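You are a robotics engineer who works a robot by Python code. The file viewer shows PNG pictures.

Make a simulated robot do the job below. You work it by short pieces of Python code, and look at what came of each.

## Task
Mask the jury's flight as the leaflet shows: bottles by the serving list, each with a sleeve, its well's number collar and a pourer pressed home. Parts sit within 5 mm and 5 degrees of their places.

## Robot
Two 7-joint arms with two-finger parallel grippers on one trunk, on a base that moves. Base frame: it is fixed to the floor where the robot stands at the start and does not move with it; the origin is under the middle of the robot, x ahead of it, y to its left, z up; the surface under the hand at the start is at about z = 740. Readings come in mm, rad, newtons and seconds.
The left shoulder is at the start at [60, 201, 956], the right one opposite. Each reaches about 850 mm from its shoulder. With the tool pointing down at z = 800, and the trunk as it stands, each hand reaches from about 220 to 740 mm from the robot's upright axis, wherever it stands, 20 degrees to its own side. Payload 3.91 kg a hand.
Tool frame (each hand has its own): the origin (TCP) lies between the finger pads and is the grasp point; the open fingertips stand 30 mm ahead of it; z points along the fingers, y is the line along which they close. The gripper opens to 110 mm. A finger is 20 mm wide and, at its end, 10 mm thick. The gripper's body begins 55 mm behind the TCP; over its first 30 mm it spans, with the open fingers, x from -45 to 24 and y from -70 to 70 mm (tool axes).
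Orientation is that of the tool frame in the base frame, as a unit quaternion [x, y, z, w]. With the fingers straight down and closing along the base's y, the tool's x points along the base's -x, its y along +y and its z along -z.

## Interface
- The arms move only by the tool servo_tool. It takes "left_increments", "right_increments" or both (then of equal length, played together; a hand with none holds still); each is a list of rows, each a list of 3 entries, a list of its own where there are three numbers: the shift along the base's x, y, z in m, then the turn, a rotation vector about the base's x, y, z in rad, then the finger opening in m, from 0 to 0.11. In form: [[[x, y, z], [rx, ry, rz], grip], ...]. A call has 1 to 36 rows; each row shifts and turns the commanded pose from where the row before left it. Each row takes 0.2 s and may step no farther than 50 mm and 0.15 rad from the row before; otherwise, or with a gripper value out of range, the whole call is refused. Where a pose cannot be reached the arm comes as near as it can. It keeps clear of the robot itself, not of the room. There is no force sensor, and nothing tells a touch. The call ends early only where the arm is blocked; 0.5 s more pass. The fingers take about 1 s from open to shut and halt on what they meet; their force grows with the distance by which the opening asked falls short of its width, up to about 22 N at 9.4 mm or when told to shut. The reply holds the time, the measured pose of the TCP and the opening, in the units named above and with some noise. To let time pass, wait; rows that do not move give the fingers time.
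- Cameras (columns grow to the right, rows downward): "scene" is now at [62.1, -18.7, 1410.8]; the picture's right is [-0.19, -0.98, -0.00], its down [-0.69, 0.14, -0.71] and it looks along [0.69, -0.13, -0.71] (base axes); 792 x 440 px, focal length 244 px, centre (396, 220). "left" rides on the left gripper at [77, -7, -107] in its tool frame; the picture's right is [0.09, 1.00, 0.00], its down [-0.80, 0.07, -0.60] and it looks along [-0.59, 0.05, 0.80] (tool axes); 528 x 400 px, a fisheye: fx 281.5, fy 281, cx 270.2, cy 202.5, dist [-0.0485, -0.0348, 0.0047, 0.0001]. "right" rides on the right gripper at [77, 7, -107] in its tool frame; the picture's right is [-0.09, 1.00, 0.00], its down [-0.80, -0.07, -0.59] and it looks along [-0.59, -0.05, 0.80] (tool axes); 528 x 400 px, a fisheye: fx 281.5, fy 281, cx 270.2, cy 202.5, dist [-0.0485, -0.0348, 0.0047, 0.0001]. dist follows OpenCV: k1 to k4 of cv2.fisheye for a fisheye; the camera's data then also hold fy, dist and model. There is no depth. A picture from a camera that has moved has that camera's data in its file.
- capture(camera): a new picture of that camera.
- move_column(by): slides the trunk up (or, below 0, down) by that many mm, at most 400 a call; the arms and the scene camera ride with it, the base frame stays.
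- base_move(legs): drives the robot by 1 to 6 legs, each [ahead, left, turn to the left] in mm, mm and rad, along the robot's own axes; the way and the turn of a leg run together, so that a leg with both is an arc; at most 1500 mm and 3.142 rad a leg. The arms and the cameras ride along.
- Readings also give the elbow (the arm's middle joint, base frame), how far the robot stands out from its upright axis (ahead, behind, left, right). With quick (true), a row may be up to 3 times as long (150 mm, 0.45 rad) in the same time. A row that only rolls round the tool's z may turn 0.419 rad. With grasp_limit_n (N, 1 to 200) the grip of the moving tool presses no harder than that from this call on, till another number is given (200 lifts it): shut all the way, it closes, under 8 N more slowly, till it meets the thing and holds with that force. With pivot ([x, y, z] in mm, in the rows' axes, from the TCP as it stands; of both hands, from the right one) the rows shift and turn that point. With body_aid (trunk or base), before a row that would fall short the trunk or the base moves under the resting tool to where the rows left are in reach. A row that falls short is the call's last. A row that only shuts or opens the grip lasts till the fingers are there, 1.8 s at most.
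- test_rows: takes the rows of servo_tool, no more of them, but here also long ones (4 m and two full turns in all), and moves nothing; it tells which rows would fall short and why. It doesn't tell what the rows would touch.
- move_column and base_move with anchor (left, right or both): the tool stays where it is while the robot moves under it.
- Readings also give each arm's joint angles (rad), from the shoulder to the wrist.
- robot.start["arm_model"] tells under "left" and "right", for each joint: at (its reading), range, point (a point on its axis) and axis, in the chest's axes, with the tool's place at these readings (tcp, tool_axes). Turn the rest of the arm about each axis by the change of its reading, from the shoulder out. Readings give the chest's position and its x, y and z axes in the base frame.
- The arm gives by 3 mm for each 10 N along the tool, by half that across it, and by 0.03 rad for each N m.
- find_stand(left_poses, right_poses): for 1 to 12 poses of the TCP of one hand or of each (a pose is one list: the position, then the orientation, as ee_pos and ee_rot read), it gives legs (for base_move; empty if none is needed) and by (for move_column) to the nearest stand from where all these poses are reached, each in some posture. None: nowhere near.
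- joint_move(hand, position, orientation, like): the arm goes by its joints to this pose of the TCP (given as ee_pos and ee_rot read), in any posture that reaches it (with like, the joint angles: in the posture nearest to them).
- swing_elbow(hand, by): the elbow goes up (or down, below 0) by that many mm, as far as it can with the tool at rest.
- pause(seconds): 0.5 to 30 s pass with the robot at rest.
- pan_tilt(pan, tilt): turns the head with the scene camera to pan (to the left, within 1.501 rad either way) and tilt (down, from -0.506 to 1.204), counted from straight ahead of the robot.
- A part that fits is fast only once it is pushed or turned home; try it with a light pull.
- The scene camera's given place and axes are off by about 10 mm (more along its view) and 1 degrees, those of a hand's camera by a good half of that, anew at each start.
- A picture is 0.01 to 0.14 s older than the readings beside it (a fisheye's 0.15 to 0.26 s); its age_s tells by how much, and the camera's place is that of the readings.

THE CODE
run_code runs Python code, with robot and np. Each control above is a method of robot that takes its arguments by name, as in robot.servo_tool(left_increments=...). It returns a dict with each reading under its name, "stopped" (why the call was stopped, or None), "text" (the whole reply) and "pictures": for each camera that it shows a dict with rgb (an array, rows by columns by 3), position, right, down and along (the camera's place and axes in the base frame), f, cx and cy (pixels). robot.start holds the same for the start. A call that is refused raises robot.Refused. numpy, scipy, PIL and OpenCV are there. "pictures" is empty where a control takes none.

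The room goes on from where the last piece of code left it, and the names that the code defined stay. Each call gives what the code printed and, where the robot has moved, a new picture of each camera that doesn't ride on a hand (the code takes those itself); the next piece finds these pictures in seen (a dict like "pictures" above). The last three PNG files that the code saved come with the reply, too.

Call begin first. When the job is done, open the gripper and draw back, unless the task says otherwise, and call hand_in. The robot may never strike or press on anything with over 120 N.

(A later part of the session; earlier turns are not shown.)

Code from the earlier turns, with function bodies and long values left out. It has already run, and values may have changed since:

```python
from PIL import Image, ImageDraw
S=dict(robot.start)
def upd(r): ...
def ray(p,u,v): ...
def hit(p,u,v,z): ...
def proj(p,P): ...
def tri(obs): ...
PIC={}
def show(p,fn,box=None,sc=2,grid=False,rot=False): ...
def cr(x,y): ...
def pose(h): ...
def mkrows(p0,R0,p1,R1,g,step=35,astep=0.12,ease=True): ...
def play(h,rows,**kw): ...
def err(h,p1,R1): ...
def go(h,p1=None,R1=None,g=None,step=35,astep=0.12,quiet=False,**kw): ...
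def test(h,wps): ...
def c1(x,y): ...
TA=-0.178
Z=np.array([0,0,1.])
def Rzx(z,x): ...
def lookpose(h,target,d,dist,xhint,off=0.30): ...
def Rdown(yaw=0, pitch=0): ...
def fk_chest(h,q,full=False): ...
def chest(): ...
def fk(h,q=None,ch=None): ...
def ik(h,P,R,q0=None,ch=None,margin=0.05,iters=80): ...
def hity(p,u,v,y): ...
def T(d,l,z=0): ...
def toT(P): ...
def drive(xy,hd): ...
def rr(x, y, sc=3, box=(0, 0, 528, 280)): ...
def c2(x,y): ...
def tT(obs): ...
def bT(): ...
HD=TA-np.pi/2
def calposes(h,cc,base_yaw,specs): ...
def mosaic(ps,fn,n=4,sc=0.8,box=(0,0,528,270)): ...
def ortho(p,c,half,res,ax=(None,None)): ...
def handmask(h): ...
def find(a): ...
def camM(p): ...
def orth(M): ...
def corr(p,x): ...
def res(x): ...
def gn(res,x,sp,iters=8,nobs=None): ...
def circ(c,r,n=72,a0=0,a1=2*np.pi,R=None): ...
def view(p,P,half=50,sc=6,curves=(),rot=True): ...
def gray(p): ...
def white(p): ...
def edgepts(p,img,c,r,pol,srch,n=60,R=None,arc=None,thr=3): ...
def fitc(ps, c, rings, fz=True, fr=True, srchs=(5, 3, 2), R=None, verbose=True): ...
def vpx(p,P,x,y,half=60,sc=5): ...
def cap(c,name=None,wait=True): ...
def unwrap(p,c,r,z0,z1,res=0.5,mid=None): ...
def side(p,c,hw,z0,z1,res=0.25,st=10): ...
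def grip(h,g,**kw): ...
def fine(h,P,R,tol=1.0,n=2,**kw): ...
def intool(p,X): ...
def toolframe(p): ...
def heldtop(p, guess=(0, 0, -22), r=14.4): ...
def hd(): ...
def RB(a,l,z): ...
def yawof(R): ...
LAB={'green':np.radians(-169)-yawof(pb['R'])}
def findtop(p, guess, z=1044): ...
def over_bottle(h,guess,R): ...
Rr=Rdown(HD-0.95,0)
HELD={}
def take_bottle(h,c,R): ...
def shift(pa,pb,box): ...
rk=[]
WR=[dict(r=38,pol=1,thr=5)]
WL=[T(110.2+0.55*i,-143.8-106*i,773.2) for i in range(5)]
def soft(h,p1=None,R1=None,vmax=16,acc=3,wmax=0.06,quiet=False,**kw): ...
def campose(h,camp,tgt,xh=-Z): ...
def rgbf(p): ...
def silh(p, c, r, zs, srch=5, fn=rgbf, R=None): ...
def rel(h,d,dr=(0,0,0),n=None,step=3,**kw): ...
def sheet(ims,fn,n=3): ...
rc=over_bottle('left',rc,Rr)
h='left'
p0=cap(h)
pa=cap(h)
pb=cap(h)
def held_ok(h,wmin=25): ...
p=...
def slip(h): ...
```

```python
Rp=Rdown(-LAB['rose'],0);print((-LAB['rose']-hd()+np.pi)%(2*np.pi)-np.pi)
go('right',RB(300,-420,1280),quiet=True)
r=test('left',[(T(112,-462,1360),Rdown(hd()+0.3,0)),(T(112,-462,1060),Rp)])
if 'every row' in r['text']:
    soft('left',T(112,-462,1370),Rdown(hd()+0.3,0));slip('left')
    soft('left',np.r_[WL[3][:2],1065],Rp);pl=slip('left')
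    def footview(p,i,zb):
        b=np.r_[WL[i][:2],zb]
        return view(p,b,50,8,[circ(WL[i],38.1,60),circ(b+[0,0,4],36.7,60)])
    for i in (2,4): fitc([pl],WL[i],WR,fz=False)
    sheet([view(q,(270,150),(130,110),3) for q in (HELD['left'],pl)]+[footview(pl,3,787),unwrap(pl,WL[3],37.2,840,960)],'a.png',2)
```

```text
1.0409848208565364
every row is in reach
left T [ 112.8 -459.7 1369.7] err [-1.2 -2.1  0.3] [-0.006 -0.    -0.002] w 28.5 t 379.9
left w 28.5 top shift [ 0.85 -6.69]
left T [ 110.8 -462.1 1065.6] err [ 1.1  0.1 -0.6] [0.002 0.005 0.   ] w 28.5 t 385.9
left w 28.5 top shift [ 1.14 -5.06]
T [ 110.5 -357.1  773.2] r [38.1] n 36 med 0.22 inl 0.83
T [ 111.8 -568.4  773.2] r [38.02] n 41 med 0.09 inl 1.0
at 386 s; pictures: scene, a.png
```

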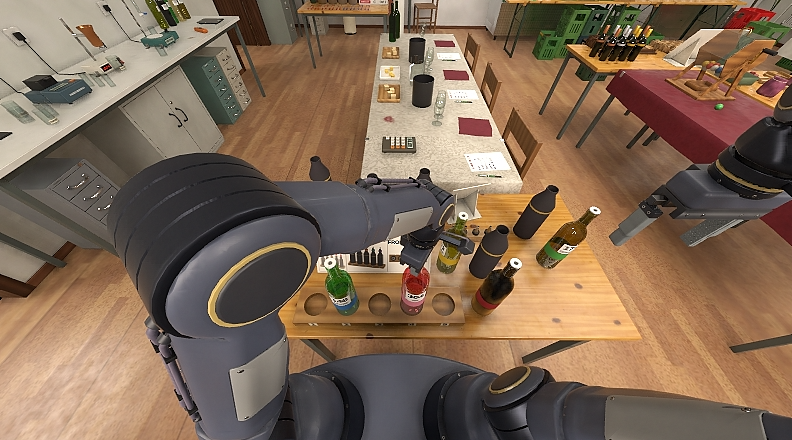

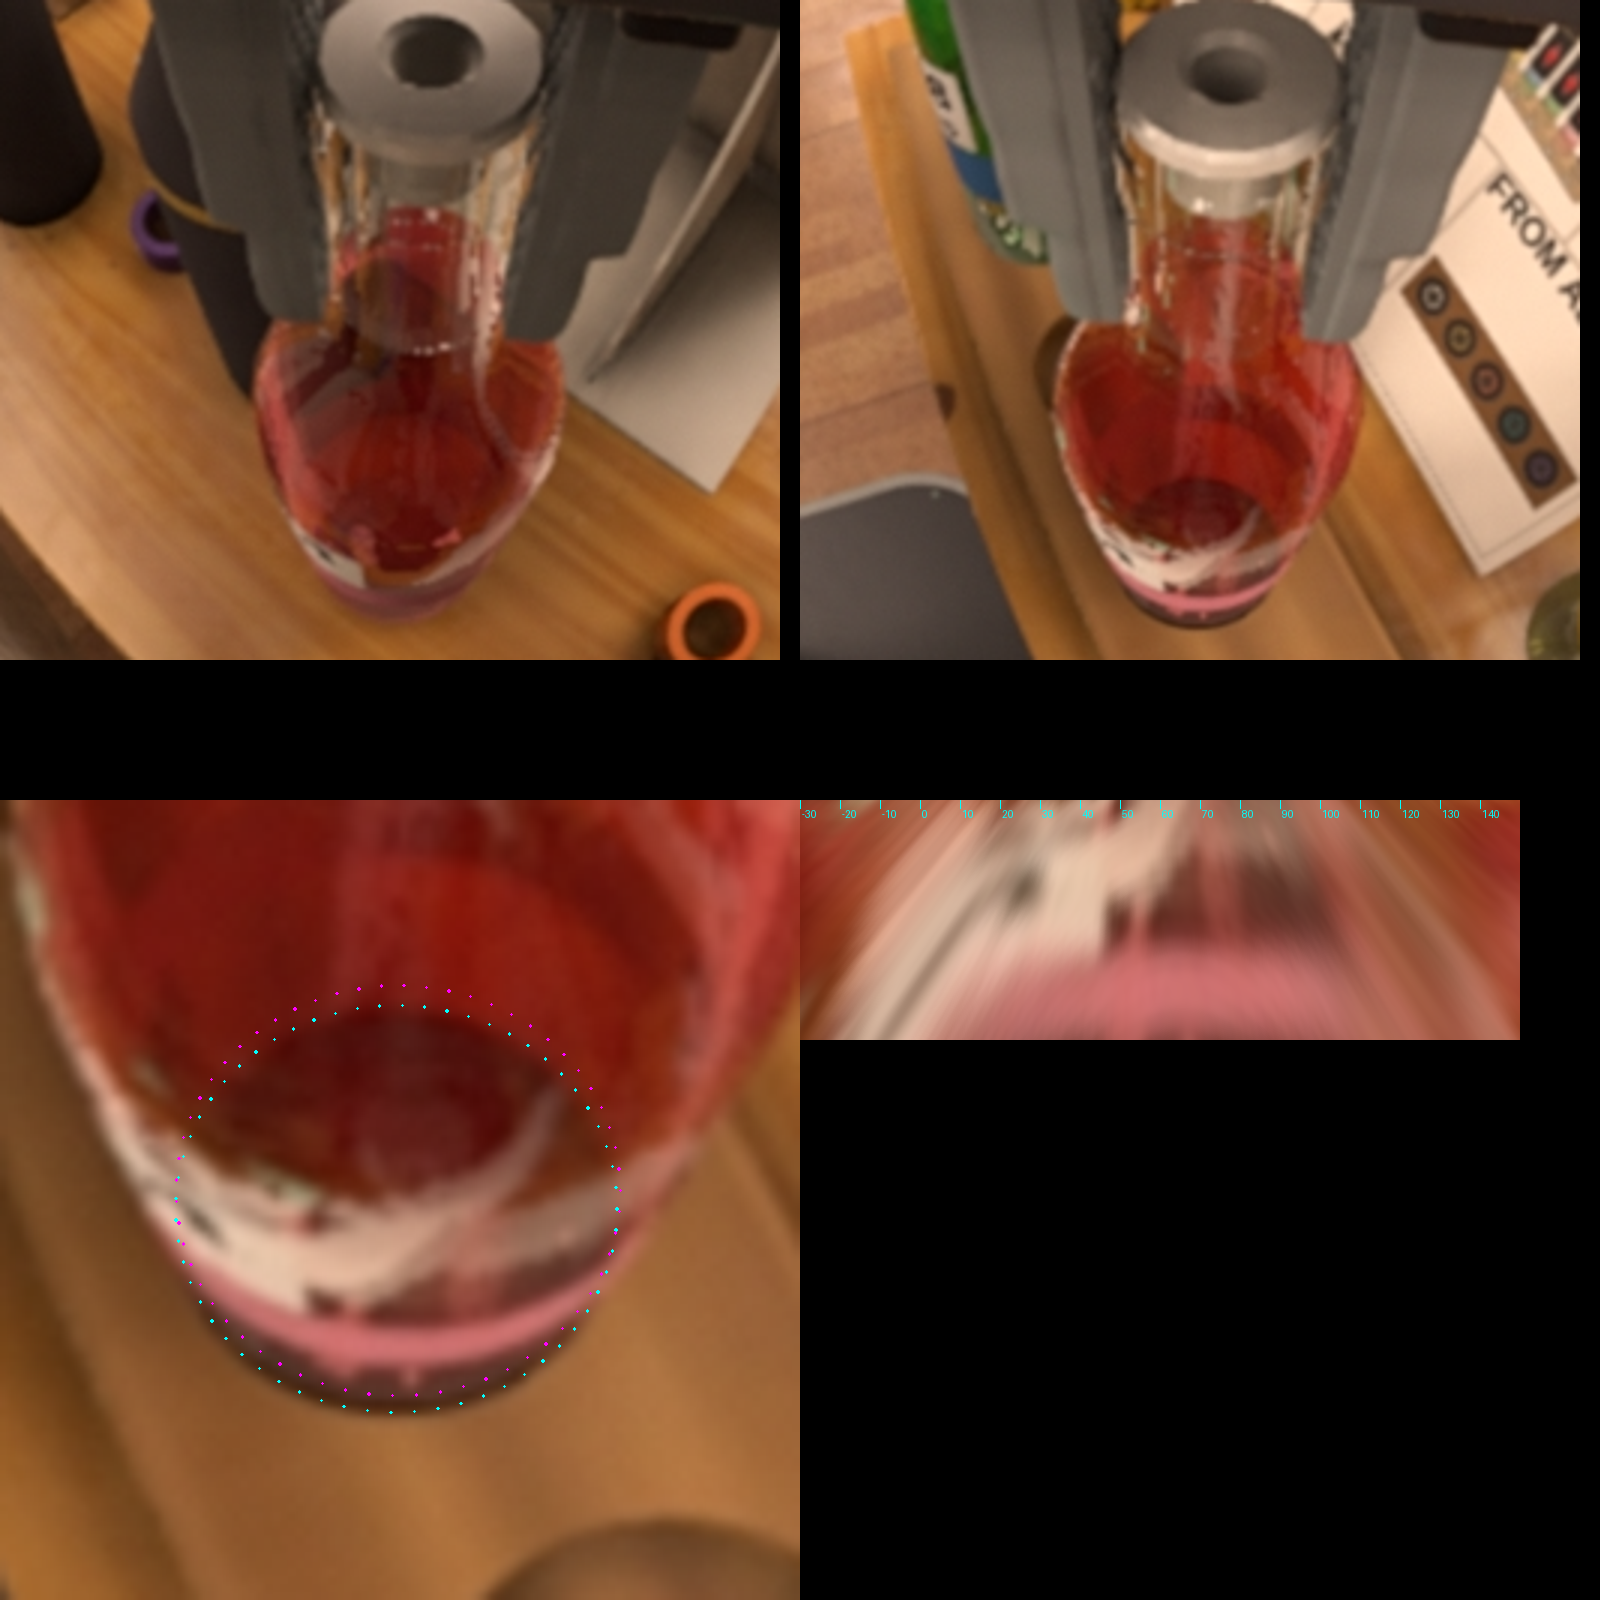

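```python
def overlayband(p,c,zb):
    b=np.r_[c[:2],zb]
    return view(p,b+[0,0,30],45,9,[circ(b+[0,0,4],36.7,90),circ(b+[0,0,65],37.2,90),circ(b+[0,0,105],37.2,90),circ(b+[0,0,190],36.8,90)])
sheet([overlayband(pa,rc,740),overlayband(pl,WL[3],785.5)],'a.png')
print(toT(pl['P']))
```

```text
[ 110.376 -462.094 1064.844]
at 386 s; pictures: a.png
```

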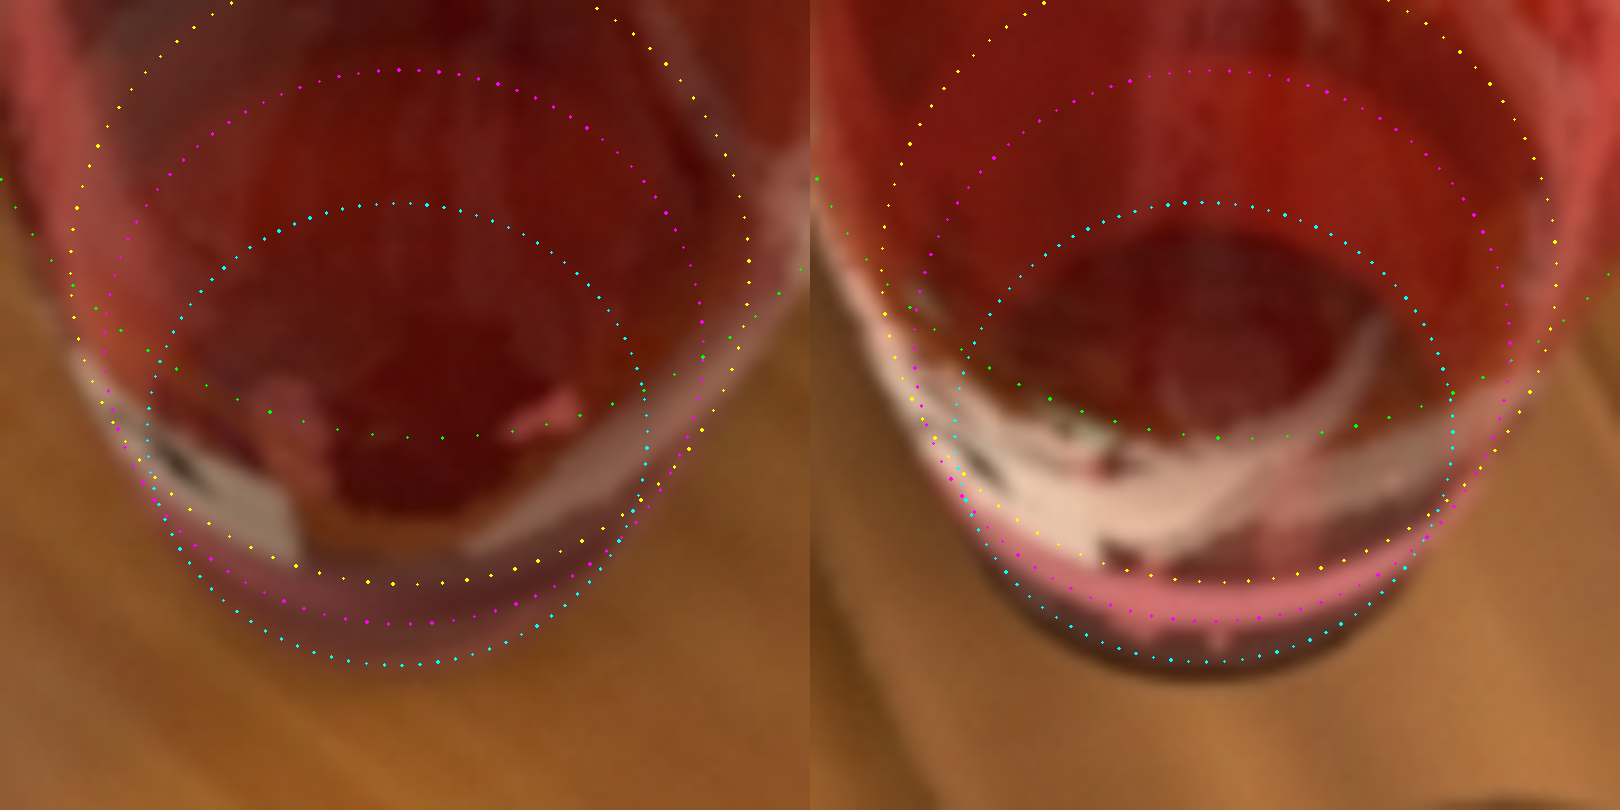

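```python
BOX={'left':(235,200,300,245),'right':(235,185,300,235)}
def sink(h,p0,zend,dz1=22):
    rel(h,-dz1*Z);p1=cap(h);s_=shift(p0,p1,BOX[h]);print('shift',s_,'z',p1['P'][2])
    if s_ is None or abs(s_[1])>2 or p0['P'][2]-p1['P'][2]<dz1-2.5: print('NOT IN');return False,p1
    rel(h,(zend-p1['P'][2])*Z,step=2);p2=cap(h);print('shift',shift(p1,p2,BOX[h]),'z',p2['P'][2]);return True,p2
ok,p2=sink('left',pl,1031)
sheet([view(q,(270,150),(130,130),3) for q in (pl,p2)],'a.png',2)
```

```text
left T [ 110.5 -462.4 1042.8] w 28.5
shift [ 0.01 -0.08] z 1043.0369378043215
left T [ 111.6 -463.8 1035. ] w 28.5
shift [0.02 0.01] z 1034.7898409040117
at 391 s; pictures: scene, a.png
```

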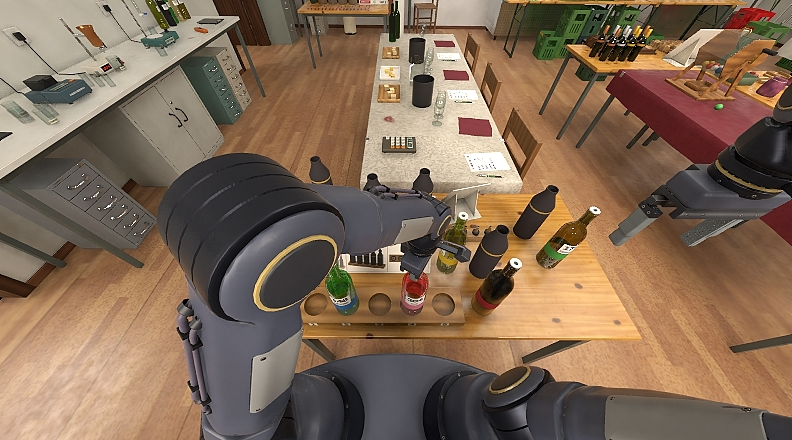

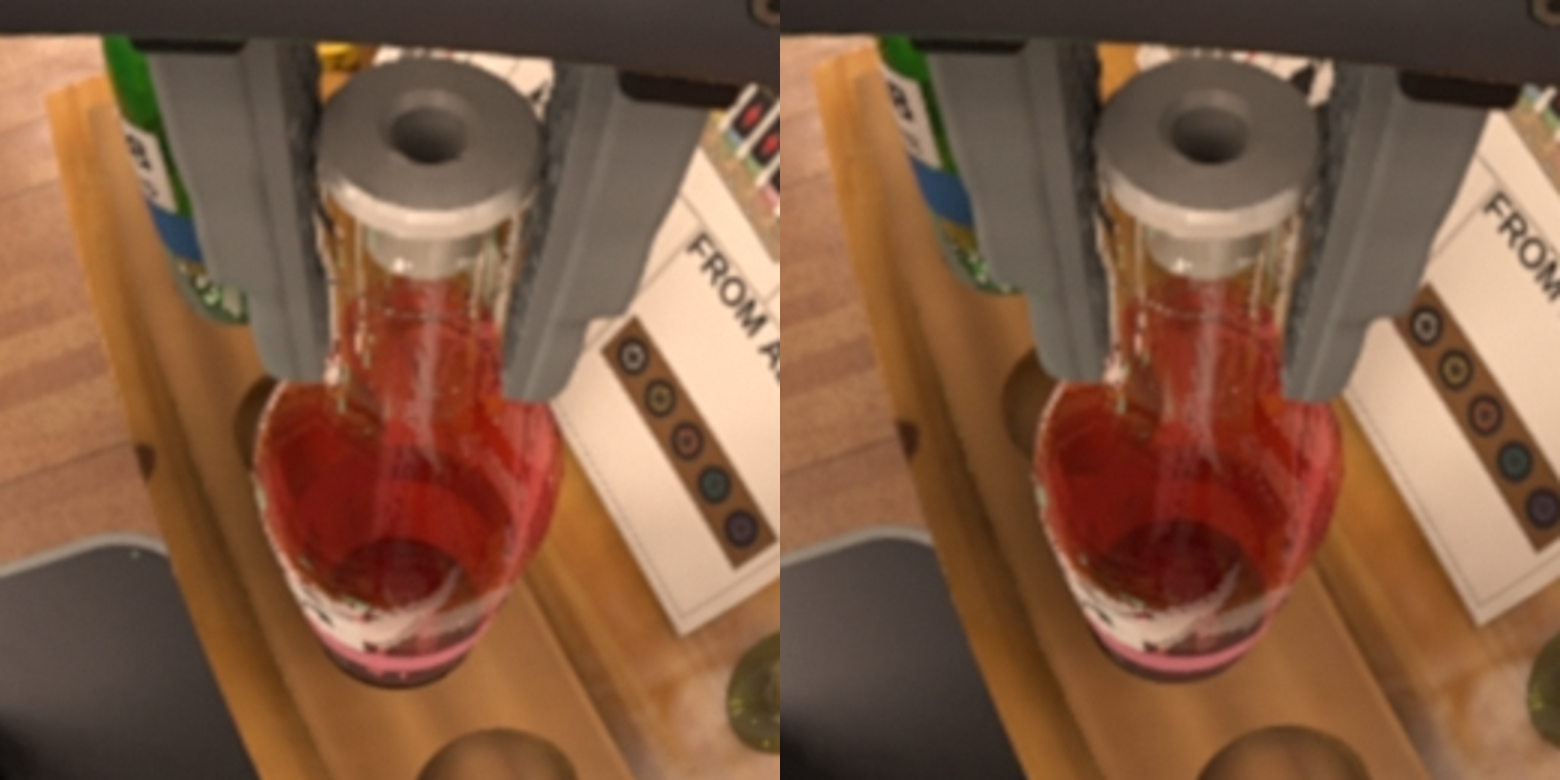

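```python
def release_up(h,g=0.06,z=1130):
    grip(h,g);R=pose(h)[1];P=pose(h)[0];go(h,[P[0],P[1],z],R,step=20,quiet=True)
release_up('left');p=cap('left');findtop(p,WL[3],1057.5)
go('left',T(112,-400,1220),Rdown(hd()+0.3,0),quiet=True)
go('left',RB(300,330,1280),Rdown(hd(),0),g=0.11,quiet=True)
drive(T(-240,-560),TA)
sv=[]
for P,yaw in [((130,-720,1200),0),((280,-640,1180),0.3),((280,-930,1180),-0.3)]:
    go('right',T(*P),Rdown(TA+yaw,0),quiet=True);sv.append(cap('right'))
sheet([Image.fromarray(p['rgb']).crop((0,0,528,270)).rotate(180).resize((924,472),Image.BICUBIC) for p in sv],'a.png',2)
BT={}
BT['red']=findtop(sv[0],T(118,-708));BT['olive']=findtop(sv[1],T(268,-598));BT['amber']=findtop(sv[2],T(290,-988))
sheet([unwrap(rk[2],BT['olive'],37.2,800,920),unwrap(sv[2],BT['amber'],37.2,800,920),unwrap(PIC['r3'],BT['amber'],37.2,800,920),unwrap(sv[1],BT['red'],37.2,800,920),unwrap(PIC['l8'],BT['red'],37.2,800,920),unwrap(rk[2],BT['red'],37.2,800,920)],'b.png',2)
```

```text
T [ 112.5 -464.4 1057.5] r [14.3   5.15] n 97 med 0.4 inl 0.69
left at [ 493.   -97.  1222.9] err [ 1.4  2.5 -2.9] [ 0.004 -0.002  0.002] w 60.0 t 396.2
base [124.9, -185.1, -0.171] T [-235.628 -554.583] t 400.5
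T [ 119.2 -707.4 1044. ] r [14.3   5.15] n 97 med 0.33 inl 0.81
T [ 271.2 -602.1 1044. ] r [14.3   5.15] n 97 med 0.32 inl 0.78
T [ 295.9 -994.1 1044. ] r [14.3   5.15] n 97 med 0.4 inl 0.92
at 410 s; pictures: scene, a.png, b.png
```

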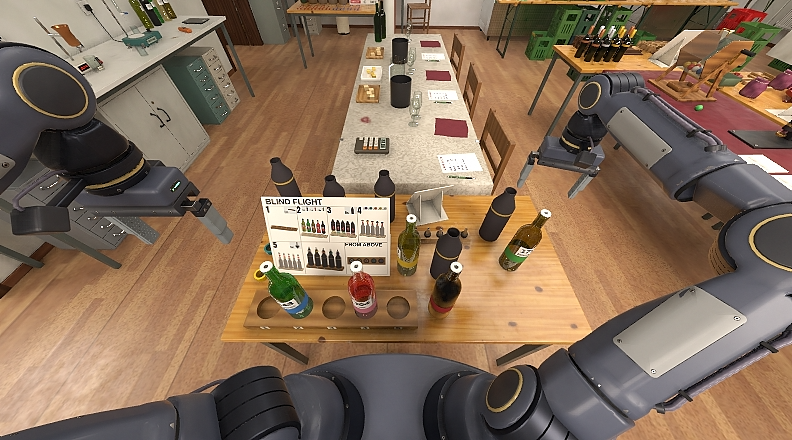

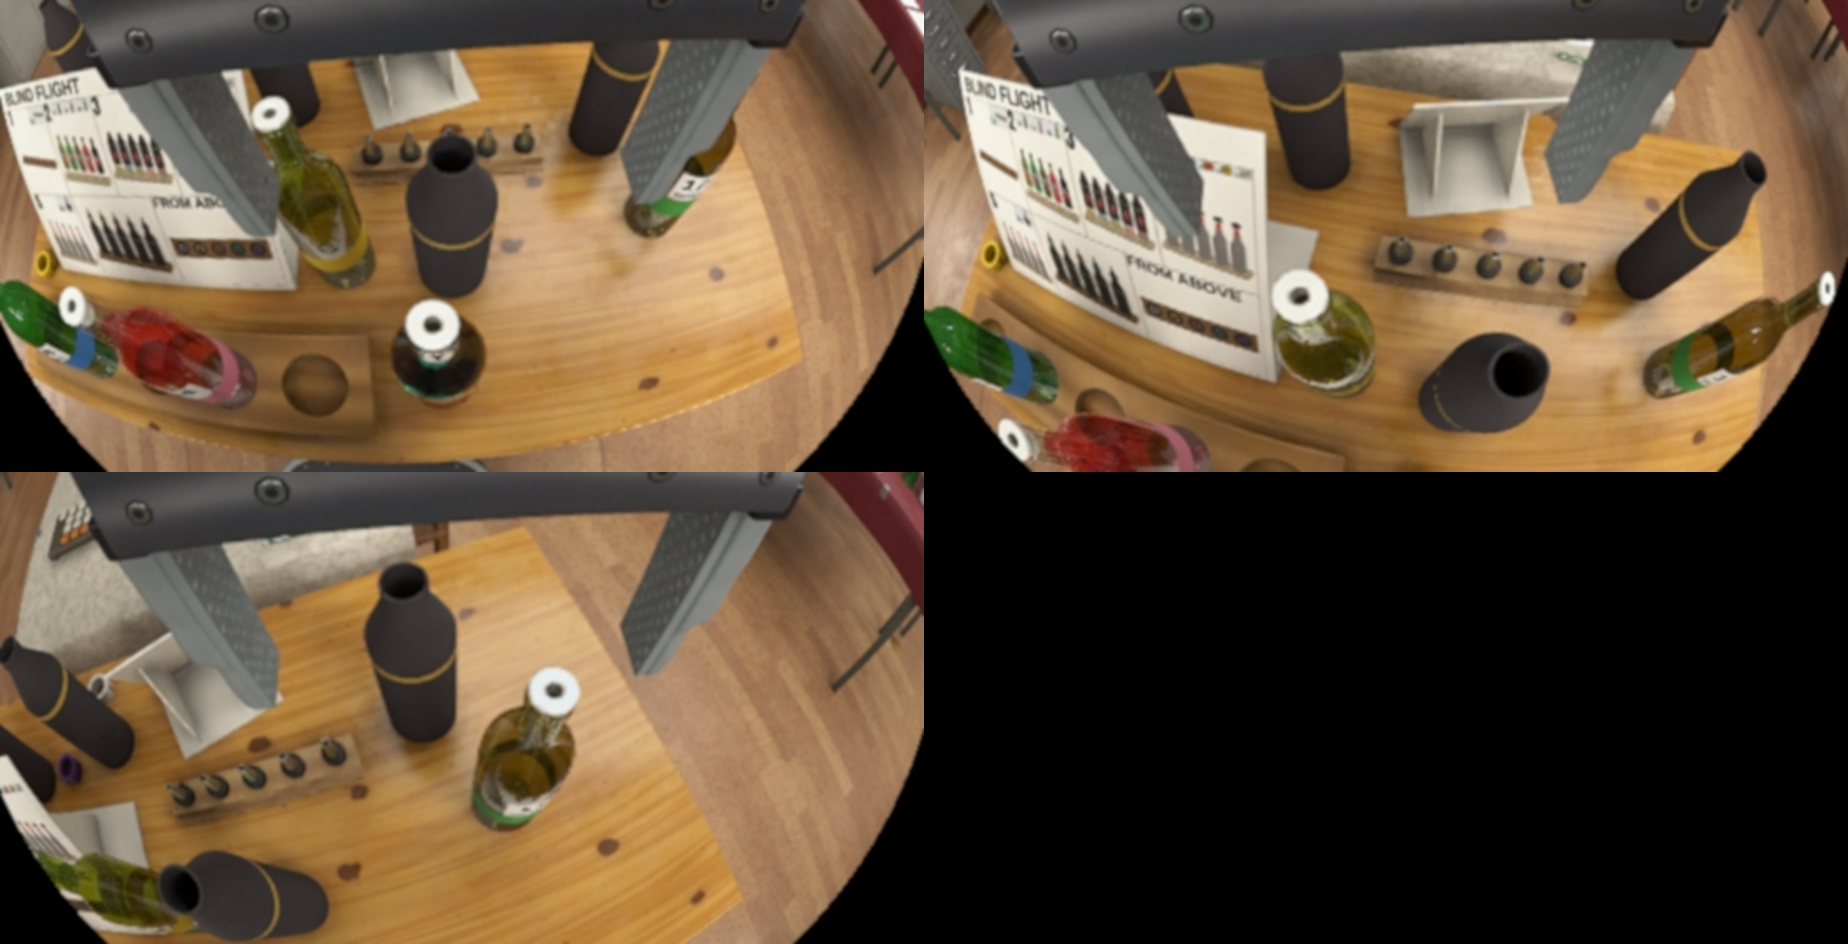

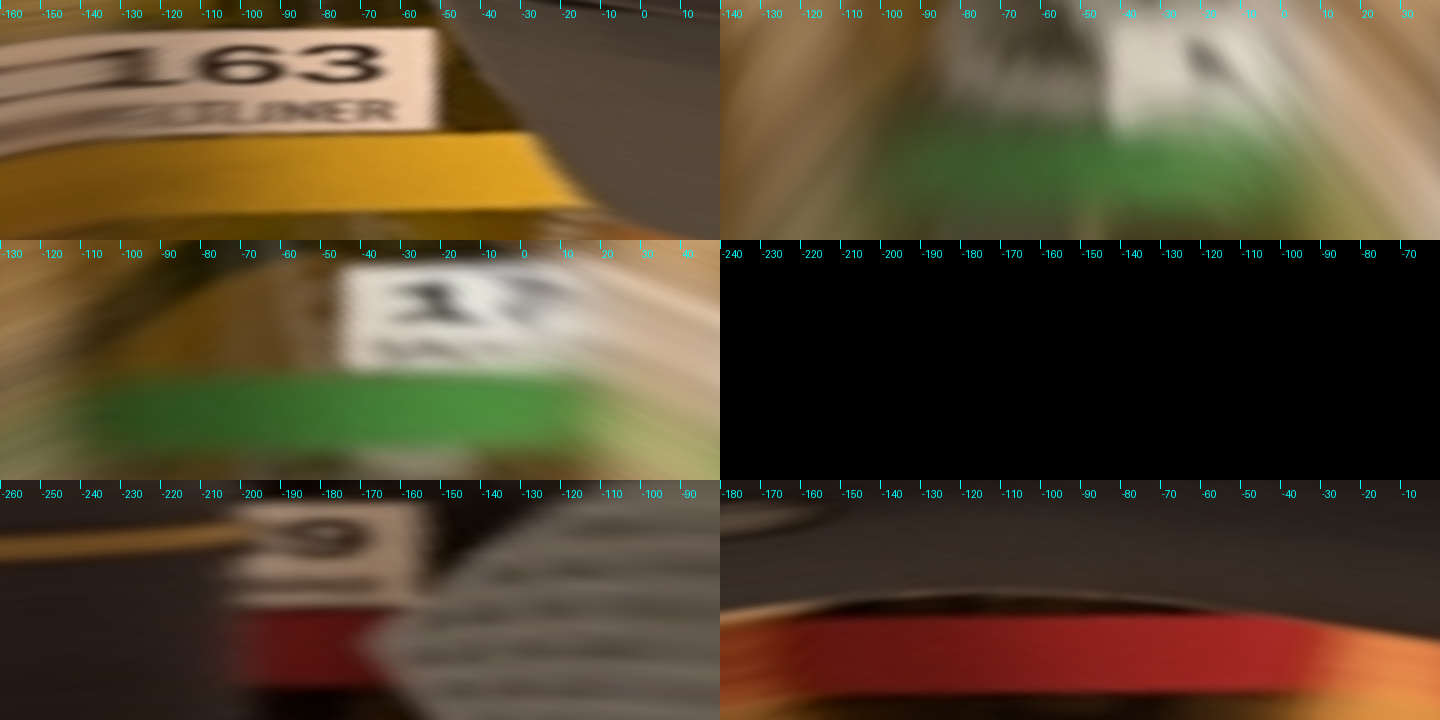

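```python
go('right',RB(300,-420,1280),Rdown(hd(),0),quiet=True)
drive(T(-185,-520),TA)
def pick_bottle(h,name,yaw,lab):
    R=Rdown(TA+yaw,0);c=BT[name]
    go(h,np.r_[c[:2],1220],R,quiet=True)
    c=over_bottle(h,c,R);BT[name]=c
    go(h,c+[0,0,-24],R,g=0.06,step=15,quiet=True);fine(h,c+[0,0,-24],R,tol=1.8,n=1)
    pa=cap(h);w=grip(h,0.0);pb=cap(h);HELD[h]=pb;PIC['pre_'+name]=pa;LAB[name]=np.radians(lab)-yawof(pa['R']);print('w',w,'z',pb['P'][2])
    for dz in (20,40,70):
        soft(h,np.r_[c[:2],pose(h)[0][2]+dz],R,vmax=10,acc=2.5,quiet=True);p=cap(h);s_=shift(pb,p,BOX[h]);print(dz,s_,S[h+'_width'])
        assert held_ok(h)
    sheet([view(q,(270,150),(130,130),2.3) for q in (pa,p)]+[unwrap(pa,c,37.2,800,920)],'b.png',3)
c=BT['olive']
r=test('left',[(np.r_[c[:2],1220],Rdown(TA-0.9,0)),(np.r_[c[:2],1020],Rdown(TA-0.9,0)),(np.r_[c[:2],1320],Rdown(TA-0.9,0)),(T(220,-540,1360),Rdown(TA-0.7,0)),(T(110,-144,1360),Rdown(TA+0.3,0)),(T(110,-144,1030),Rdown(TA+0.82,0))])
if 'every row' in r['text']: pick_bottle('left','olive',-0.9,-98.5)
```

```text
base [181.4, -160.7, -0.172] T [-184.341 -520.565] t 413.3
every row is in reach
T [ 272.3 -602.1 1044. ] r [14.3   5.15] n 96 med 0.34 inl 0.93
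T [ 273.1 -601.  1044. ] r [14.3   5.15] n 97 med 0.34 inl 0.73
left T [ 274.5 -602.4 1020.5] err [-1.2  1.6 -0.5] [-0.003 -0.005  0.004] w 60.3
w 29.3 z 1020.3659385449027
20 [-0.11 -0.23] 29.3
40 [-0.04 -0.17] 29.3
70 [-0.04 -0.25] 29.3
sheet scaled 0.88
at 432 s; pictures: scene, a.png, b.png
```

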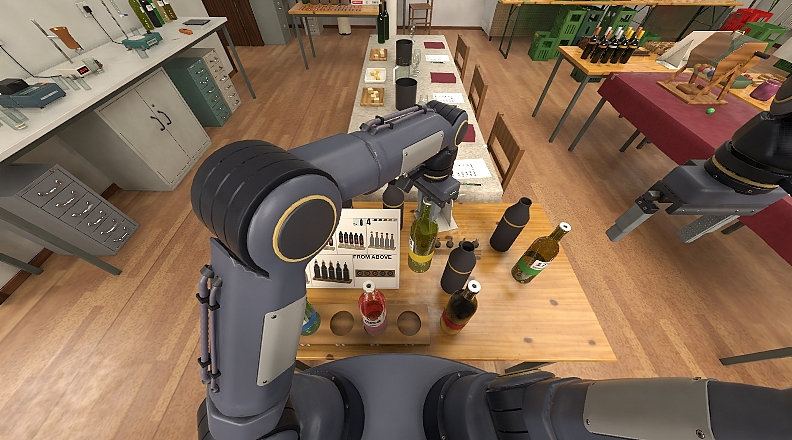

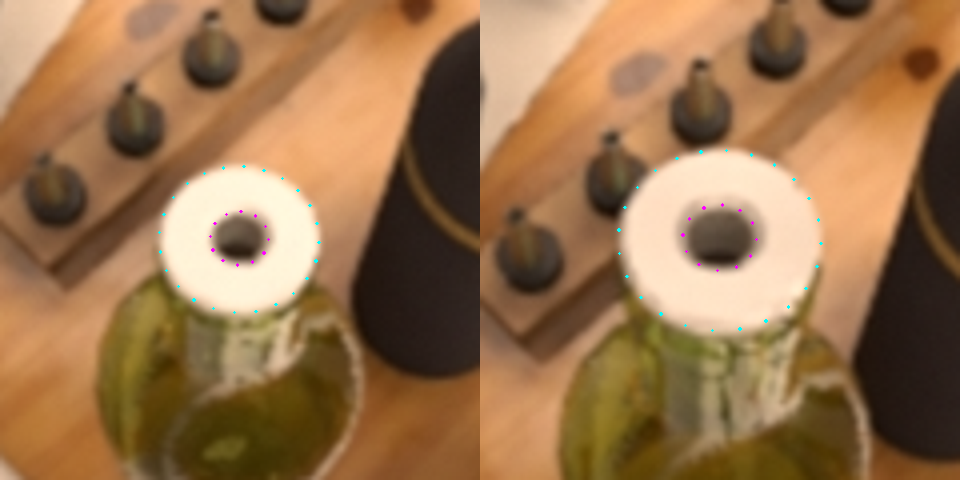

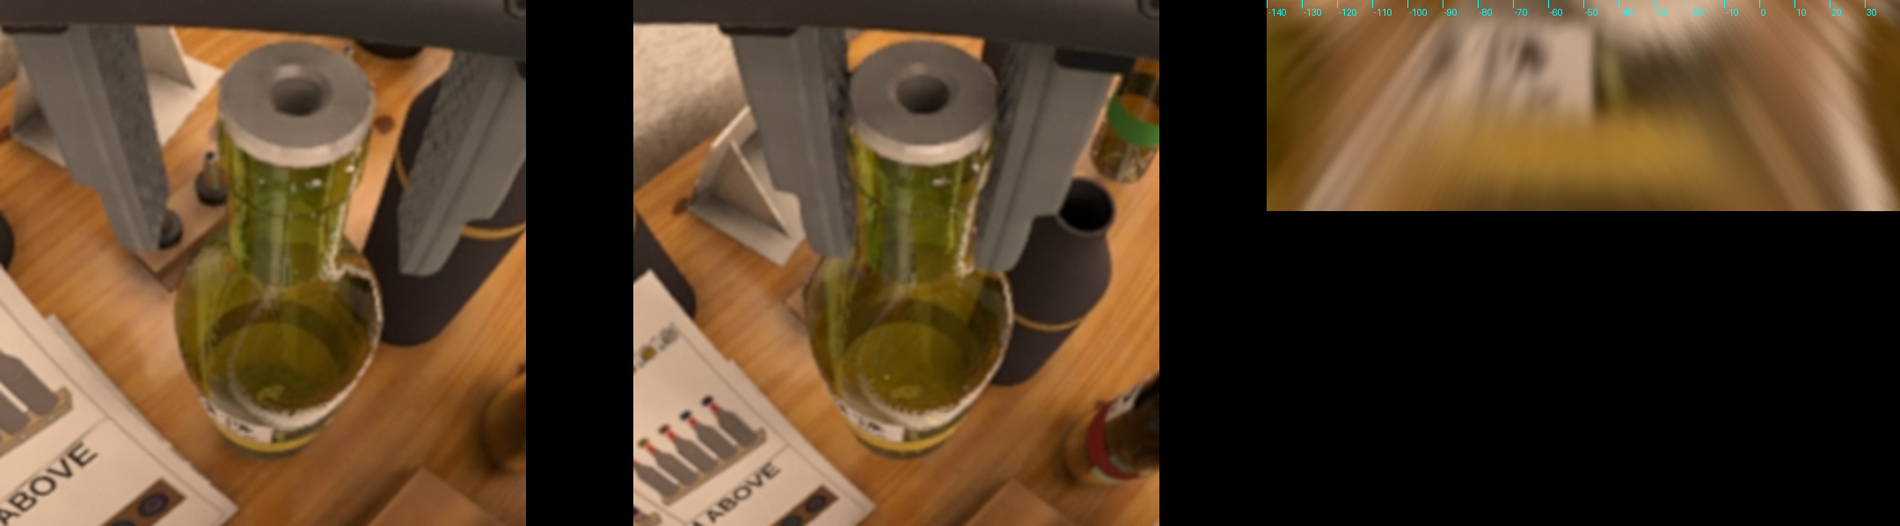

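```python
def hover(h,name,i):
    Rp=Rdown(-LAB[name],0);pa=PIC['pre_'+name];zg=HELD[h]['P'][2]
    soft(h,np.r_[WL[i][:2],zg+47],Rp);p=slip(h)
    zb=740+p['P'][2]-zg
    print('tcp off',np.round(toT(p['P'])[:2]-toT(WL[i])[:2],1),'tilt',np.round((p['R']*Rp.inv()).as_rotvec(),4))
    sheet([overlayband(pa,BT[name],740),overlayband(p,WL[i],zb),view(p,(270,150),(130,130),3),unwrap(p,WL[i],37.2,840,960)],'a.png',2)
    return p
LAB['olive']+=np.radians(1)
c=BT['olive']
soft('left',np.r_[c[:2],1320],Rdown(TA-0.9,0));slip('left')
soft('left',T(220,-560,1368),Rdown(TA-0.7,0));slip('left')
soft('left',T(110,-144,1368),Rdown(TA+0.3,0));slip('left')
pl=hover('left','olive',0)
```

```text
left T [ 273.2 -603.8 1321.3] err [ 0.3  2.7 -1.3] [-0.001  0.003  0.006] w 29.3 t 435.8
left w 29.3 top shift [ 0.42 -0.52]
left T [ 220.6 -558.6 1367.5] err [-0.8 -1.3  0.5] [ 0.001 -0.003  0.005] w 29.3 t 438.8
left w 29.3 top shift [-0.43 -0.33]
left T [ 108.2 -143.8 1367.2] err [ 1.8 -0.5  0.8] [ 0.004  0.004 -0.006] w 29.3 t 447.0
left w 29.3 top shift [ 1.11 -0.59]
left T [ 110.8 -142.7 1068.2] err [-0.8 -0.9 -0.8] [-0.001 -0.003 -0.003] w 29.3 t 453.0
left w 29.3 top shift [ 2.26 -0.6 ]
tcp off [0.4 1.1] tilt [0.002 0.001 0.002]
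at 453 s; pictures: scene, a.png
```

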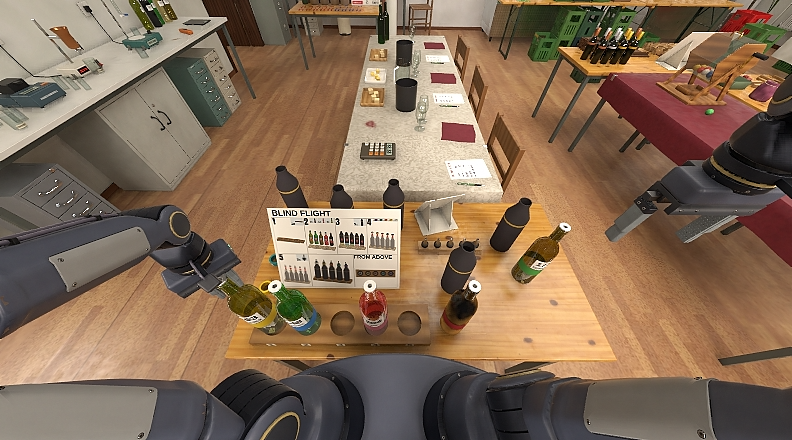

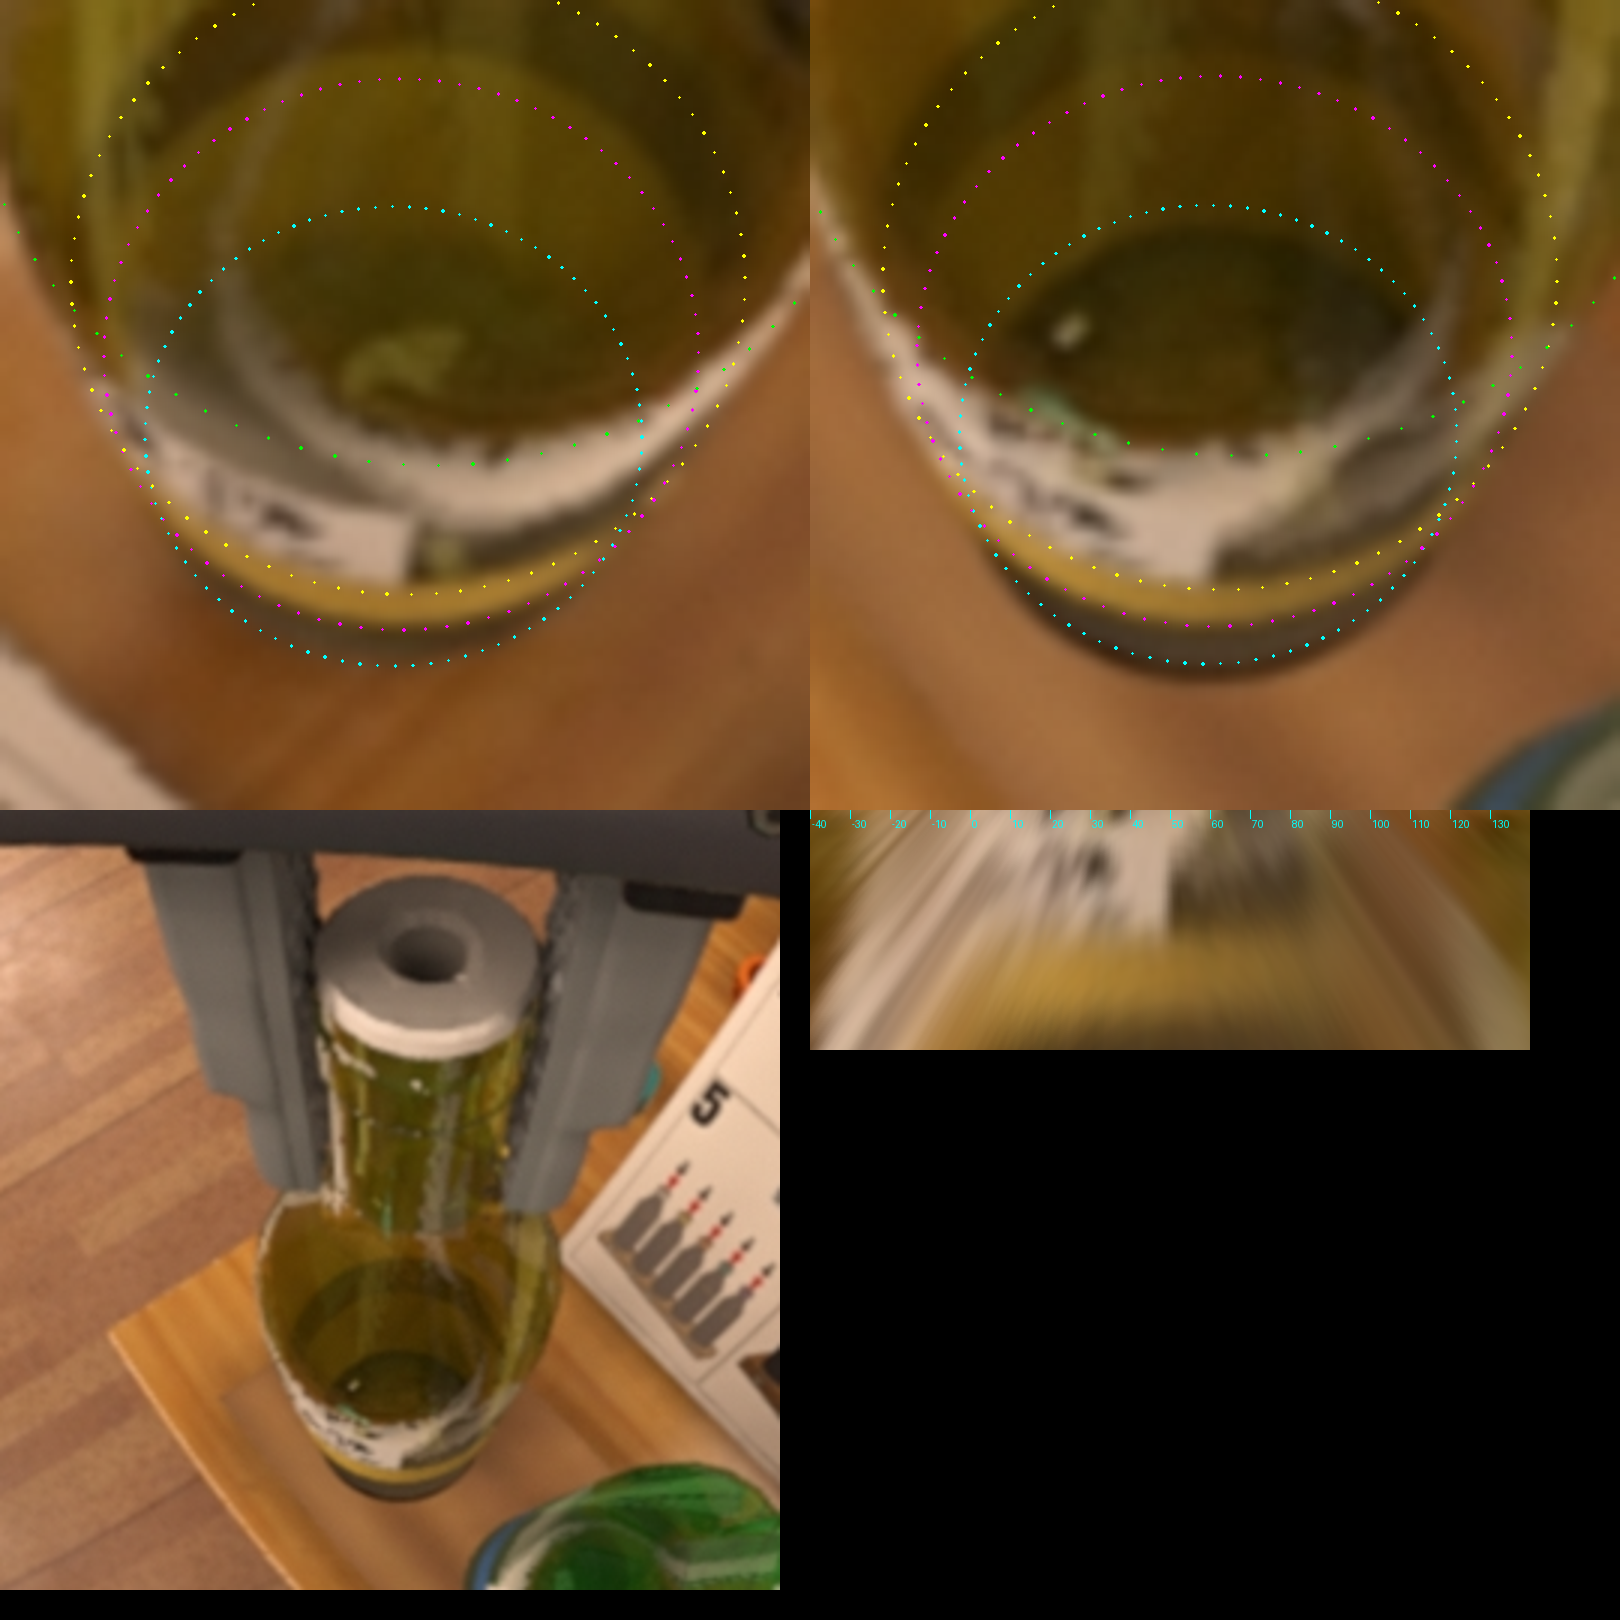

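```python
ok,p2=sink('left',pl,HELD['left']['P'][2]+11)
if ok:
    release_up('left');p=cap('left');findtop(p,WL[0],1057.5)
    go('left',T(110,-144,1250),Rdown(TA,0),g=0.11,quiet=True)
    go('left',RB(280,380,1280),Rdown(hd(),0),quiet=True)
```

```text
left T [ 109.9 -144.8 1045.2] w 29.3
shift [-0.03  0.05] z 1045.4264752661988
left T [ 111.1 -142.9 1036. ] w 29.3
shift [ 0.01 -0.04] z 1036.196690168857
T [ 110.  -144.3 1057.5] r [14.3   5.15] n 97 med 0.29 inl 0.81
at 465 s; pictures: scene
```

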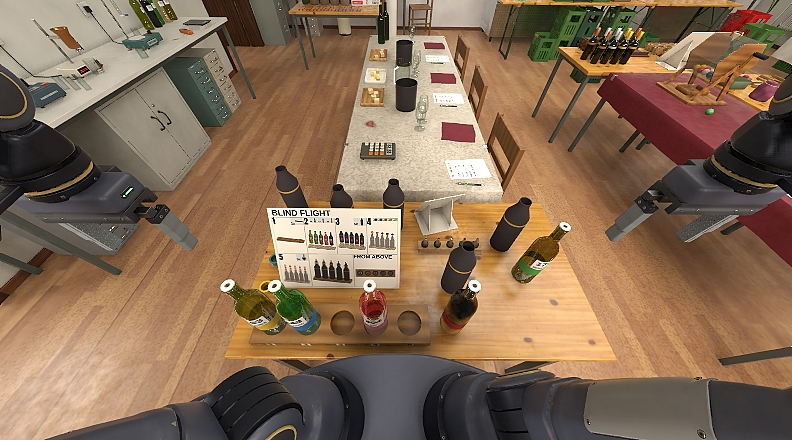

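```python
c=BT['amber'];Ra=Rdown(TA+0.6,0)
r=test('right',[(np.r_[c[:2],1220],Ra),(np.r_[c[:2],1020],Ra),(np.r_[c[:2],1290],Ra),(T(200,-880,1368),Ra),(T(111,-356,1368),Ra),(T(111,-356,1030),Ra)])
if 'every row' in r['text']:
    pick_bottle('right','amber',0.6,4.5);c=BT['amber']
    soft('right',np.r_[c[:2],1290],Ra);slip('right')
    soft('right',T(200,-880,1368),Ra);slip('right')
    soft('right',T(111,-356,1368),Ra);slip('right')
    pl=hover('right','amber',2)
```

```text
right hand would fall short: row 5 (row 5: joint 6 at its end (1 is at the shoulder); short by 5.0 mm and 0.0 rad; another posture of the arm reaches the last pose; with body_aid the robot looks for a place from which the rows are in reach)
at 465 s; pictures: scene
```

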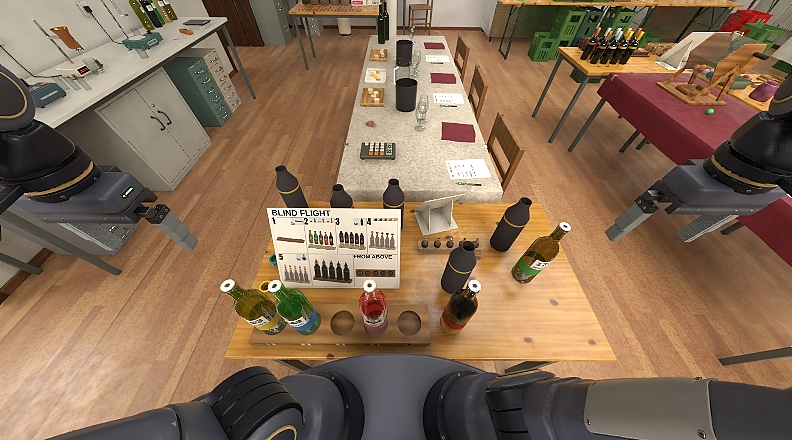

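```python
wp=[(np.r_[c[:2],1290],Ra),(T(220,-880,1345),Ra),(T(215,-356,1345),Ra),(T(111,-356,1290),Ra)]
r=test('right',[(np.r_[c[:2],1220],Ra),(np.r_[c[:2],1020],Ra)]+wp+[(T(111,-356,1030),Ra)])
if 'every row' in r['text']:
    pick_bottle('right','amber',0.6,4.5)
    for P,R in wp: soft('right',P,R);slip('right')
    pl=hover('right','amber',2)
```

```text
right hand would fall short: row 5 (row 5: joint 6 at its end (1 is at the shoulder); short by 40.0 mm and 0.0 rad; another posture of the arm reaches the last pose; with body_aid the robot looks for a place from which the rows are in reach)
at 465 s; pictures: scene
```

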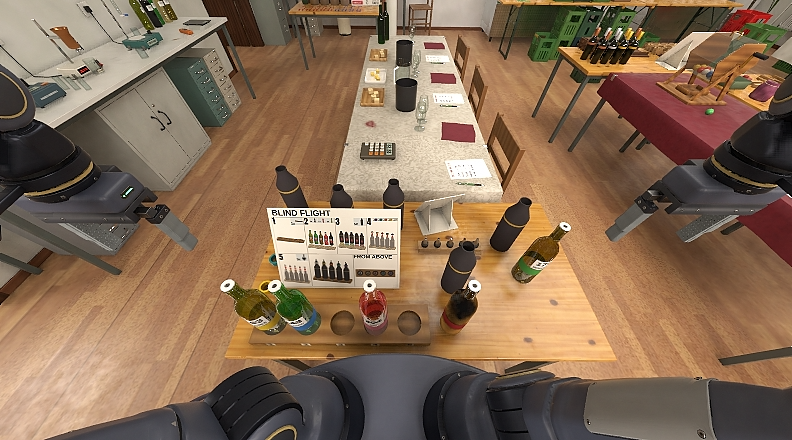

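```python
wp=[(np.r_[c[:2],1285],Ra),(T(230,-900,1310),Ra),(T(212,-600,1305),Ra),(T(205,-356,1280),Ra),(T(111,-356,1270),Ra)]
r=test('right',[(np.r_[c[:2],1220],Ra),(np.r_[c[:2],1020],Ra)]+wp+[(T(111,-356,1030),Ra)])
if 'every row' in r['text']:
    pick_bottle('right','amber',0.6,4.5)
    for P,R in wp: soft('right',P,R);slip('right')
    pl=hover('right','amber',2)
```

```text
every row is in reach
T [ 296.3 -994.7 1044. ] r [14.3   5.15] n 97 med 0.18 inl 0.8
T [ 296.2 -996.  1044. ] r [14.3   5.15] n 97 med 0.31 inl 0.7
right T [ 297.1 -996.6 1018.9] err [-0.7  0.8  1.1] [-0.002 -0.002 -0.003] w 59.2
w 29.2 z 1020.293649666365
20 [ 0.35 -0.35] 29.2
40 [ 0.36 -0.79] 29.2
70 [ 0.34 -1.25] 29.2
sheet scaled 0.88
right T [ 294.  -995.8 1287.4] err [ 2.2  1.4 -2.4] [-0.002 -0.     0.003] w 29.2 t 486.0
right w 29.2 top shift [ 0.2  -2.27]
right T [ 230.3 -898.7 1309.8] err [-0.5 -1.2  0.2] [-0.002 -0.002  0.003] w 29.2 t 490.0
right w 29.2 top shift [ 0.29 -2.75]
right T [ 213.6 -601.7 1306.4] err [-1.3  1.9 -1.4] [ 0.003  0.003 -0.001] w 29.2 t 496.7
right w 29.2 top shift [ 0.85 -3.6 ]
right T [ 204.4 -354.5 1277.7] err [ 0.3 -1.6  2.3] [-0.002 -0.    -0.003] w 29.2 t 501.7
right w 29.2 top shift [ 0.44 -4.33]
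right T [ 112.1 -356.9 1270.5] err [-0.9  1.1 -0.5] [ 0.     0.    -0.003] w 29.1 t 505.0
right w 29.1 top shift [ 0.59 -4.89]
right T [ 112.6 -352.7 1068.4] err [-1.9 -2.8 -1.1] [0.008 0.001 0.009] w 29.1 t 509.5
right w 29.1 top shift [ 0.29 -5.23]
tcp off [2.  3.4] tilt [-0.007 -0.001 -0.008]
at 510 s; pictures: scene, b.png, a.png
```

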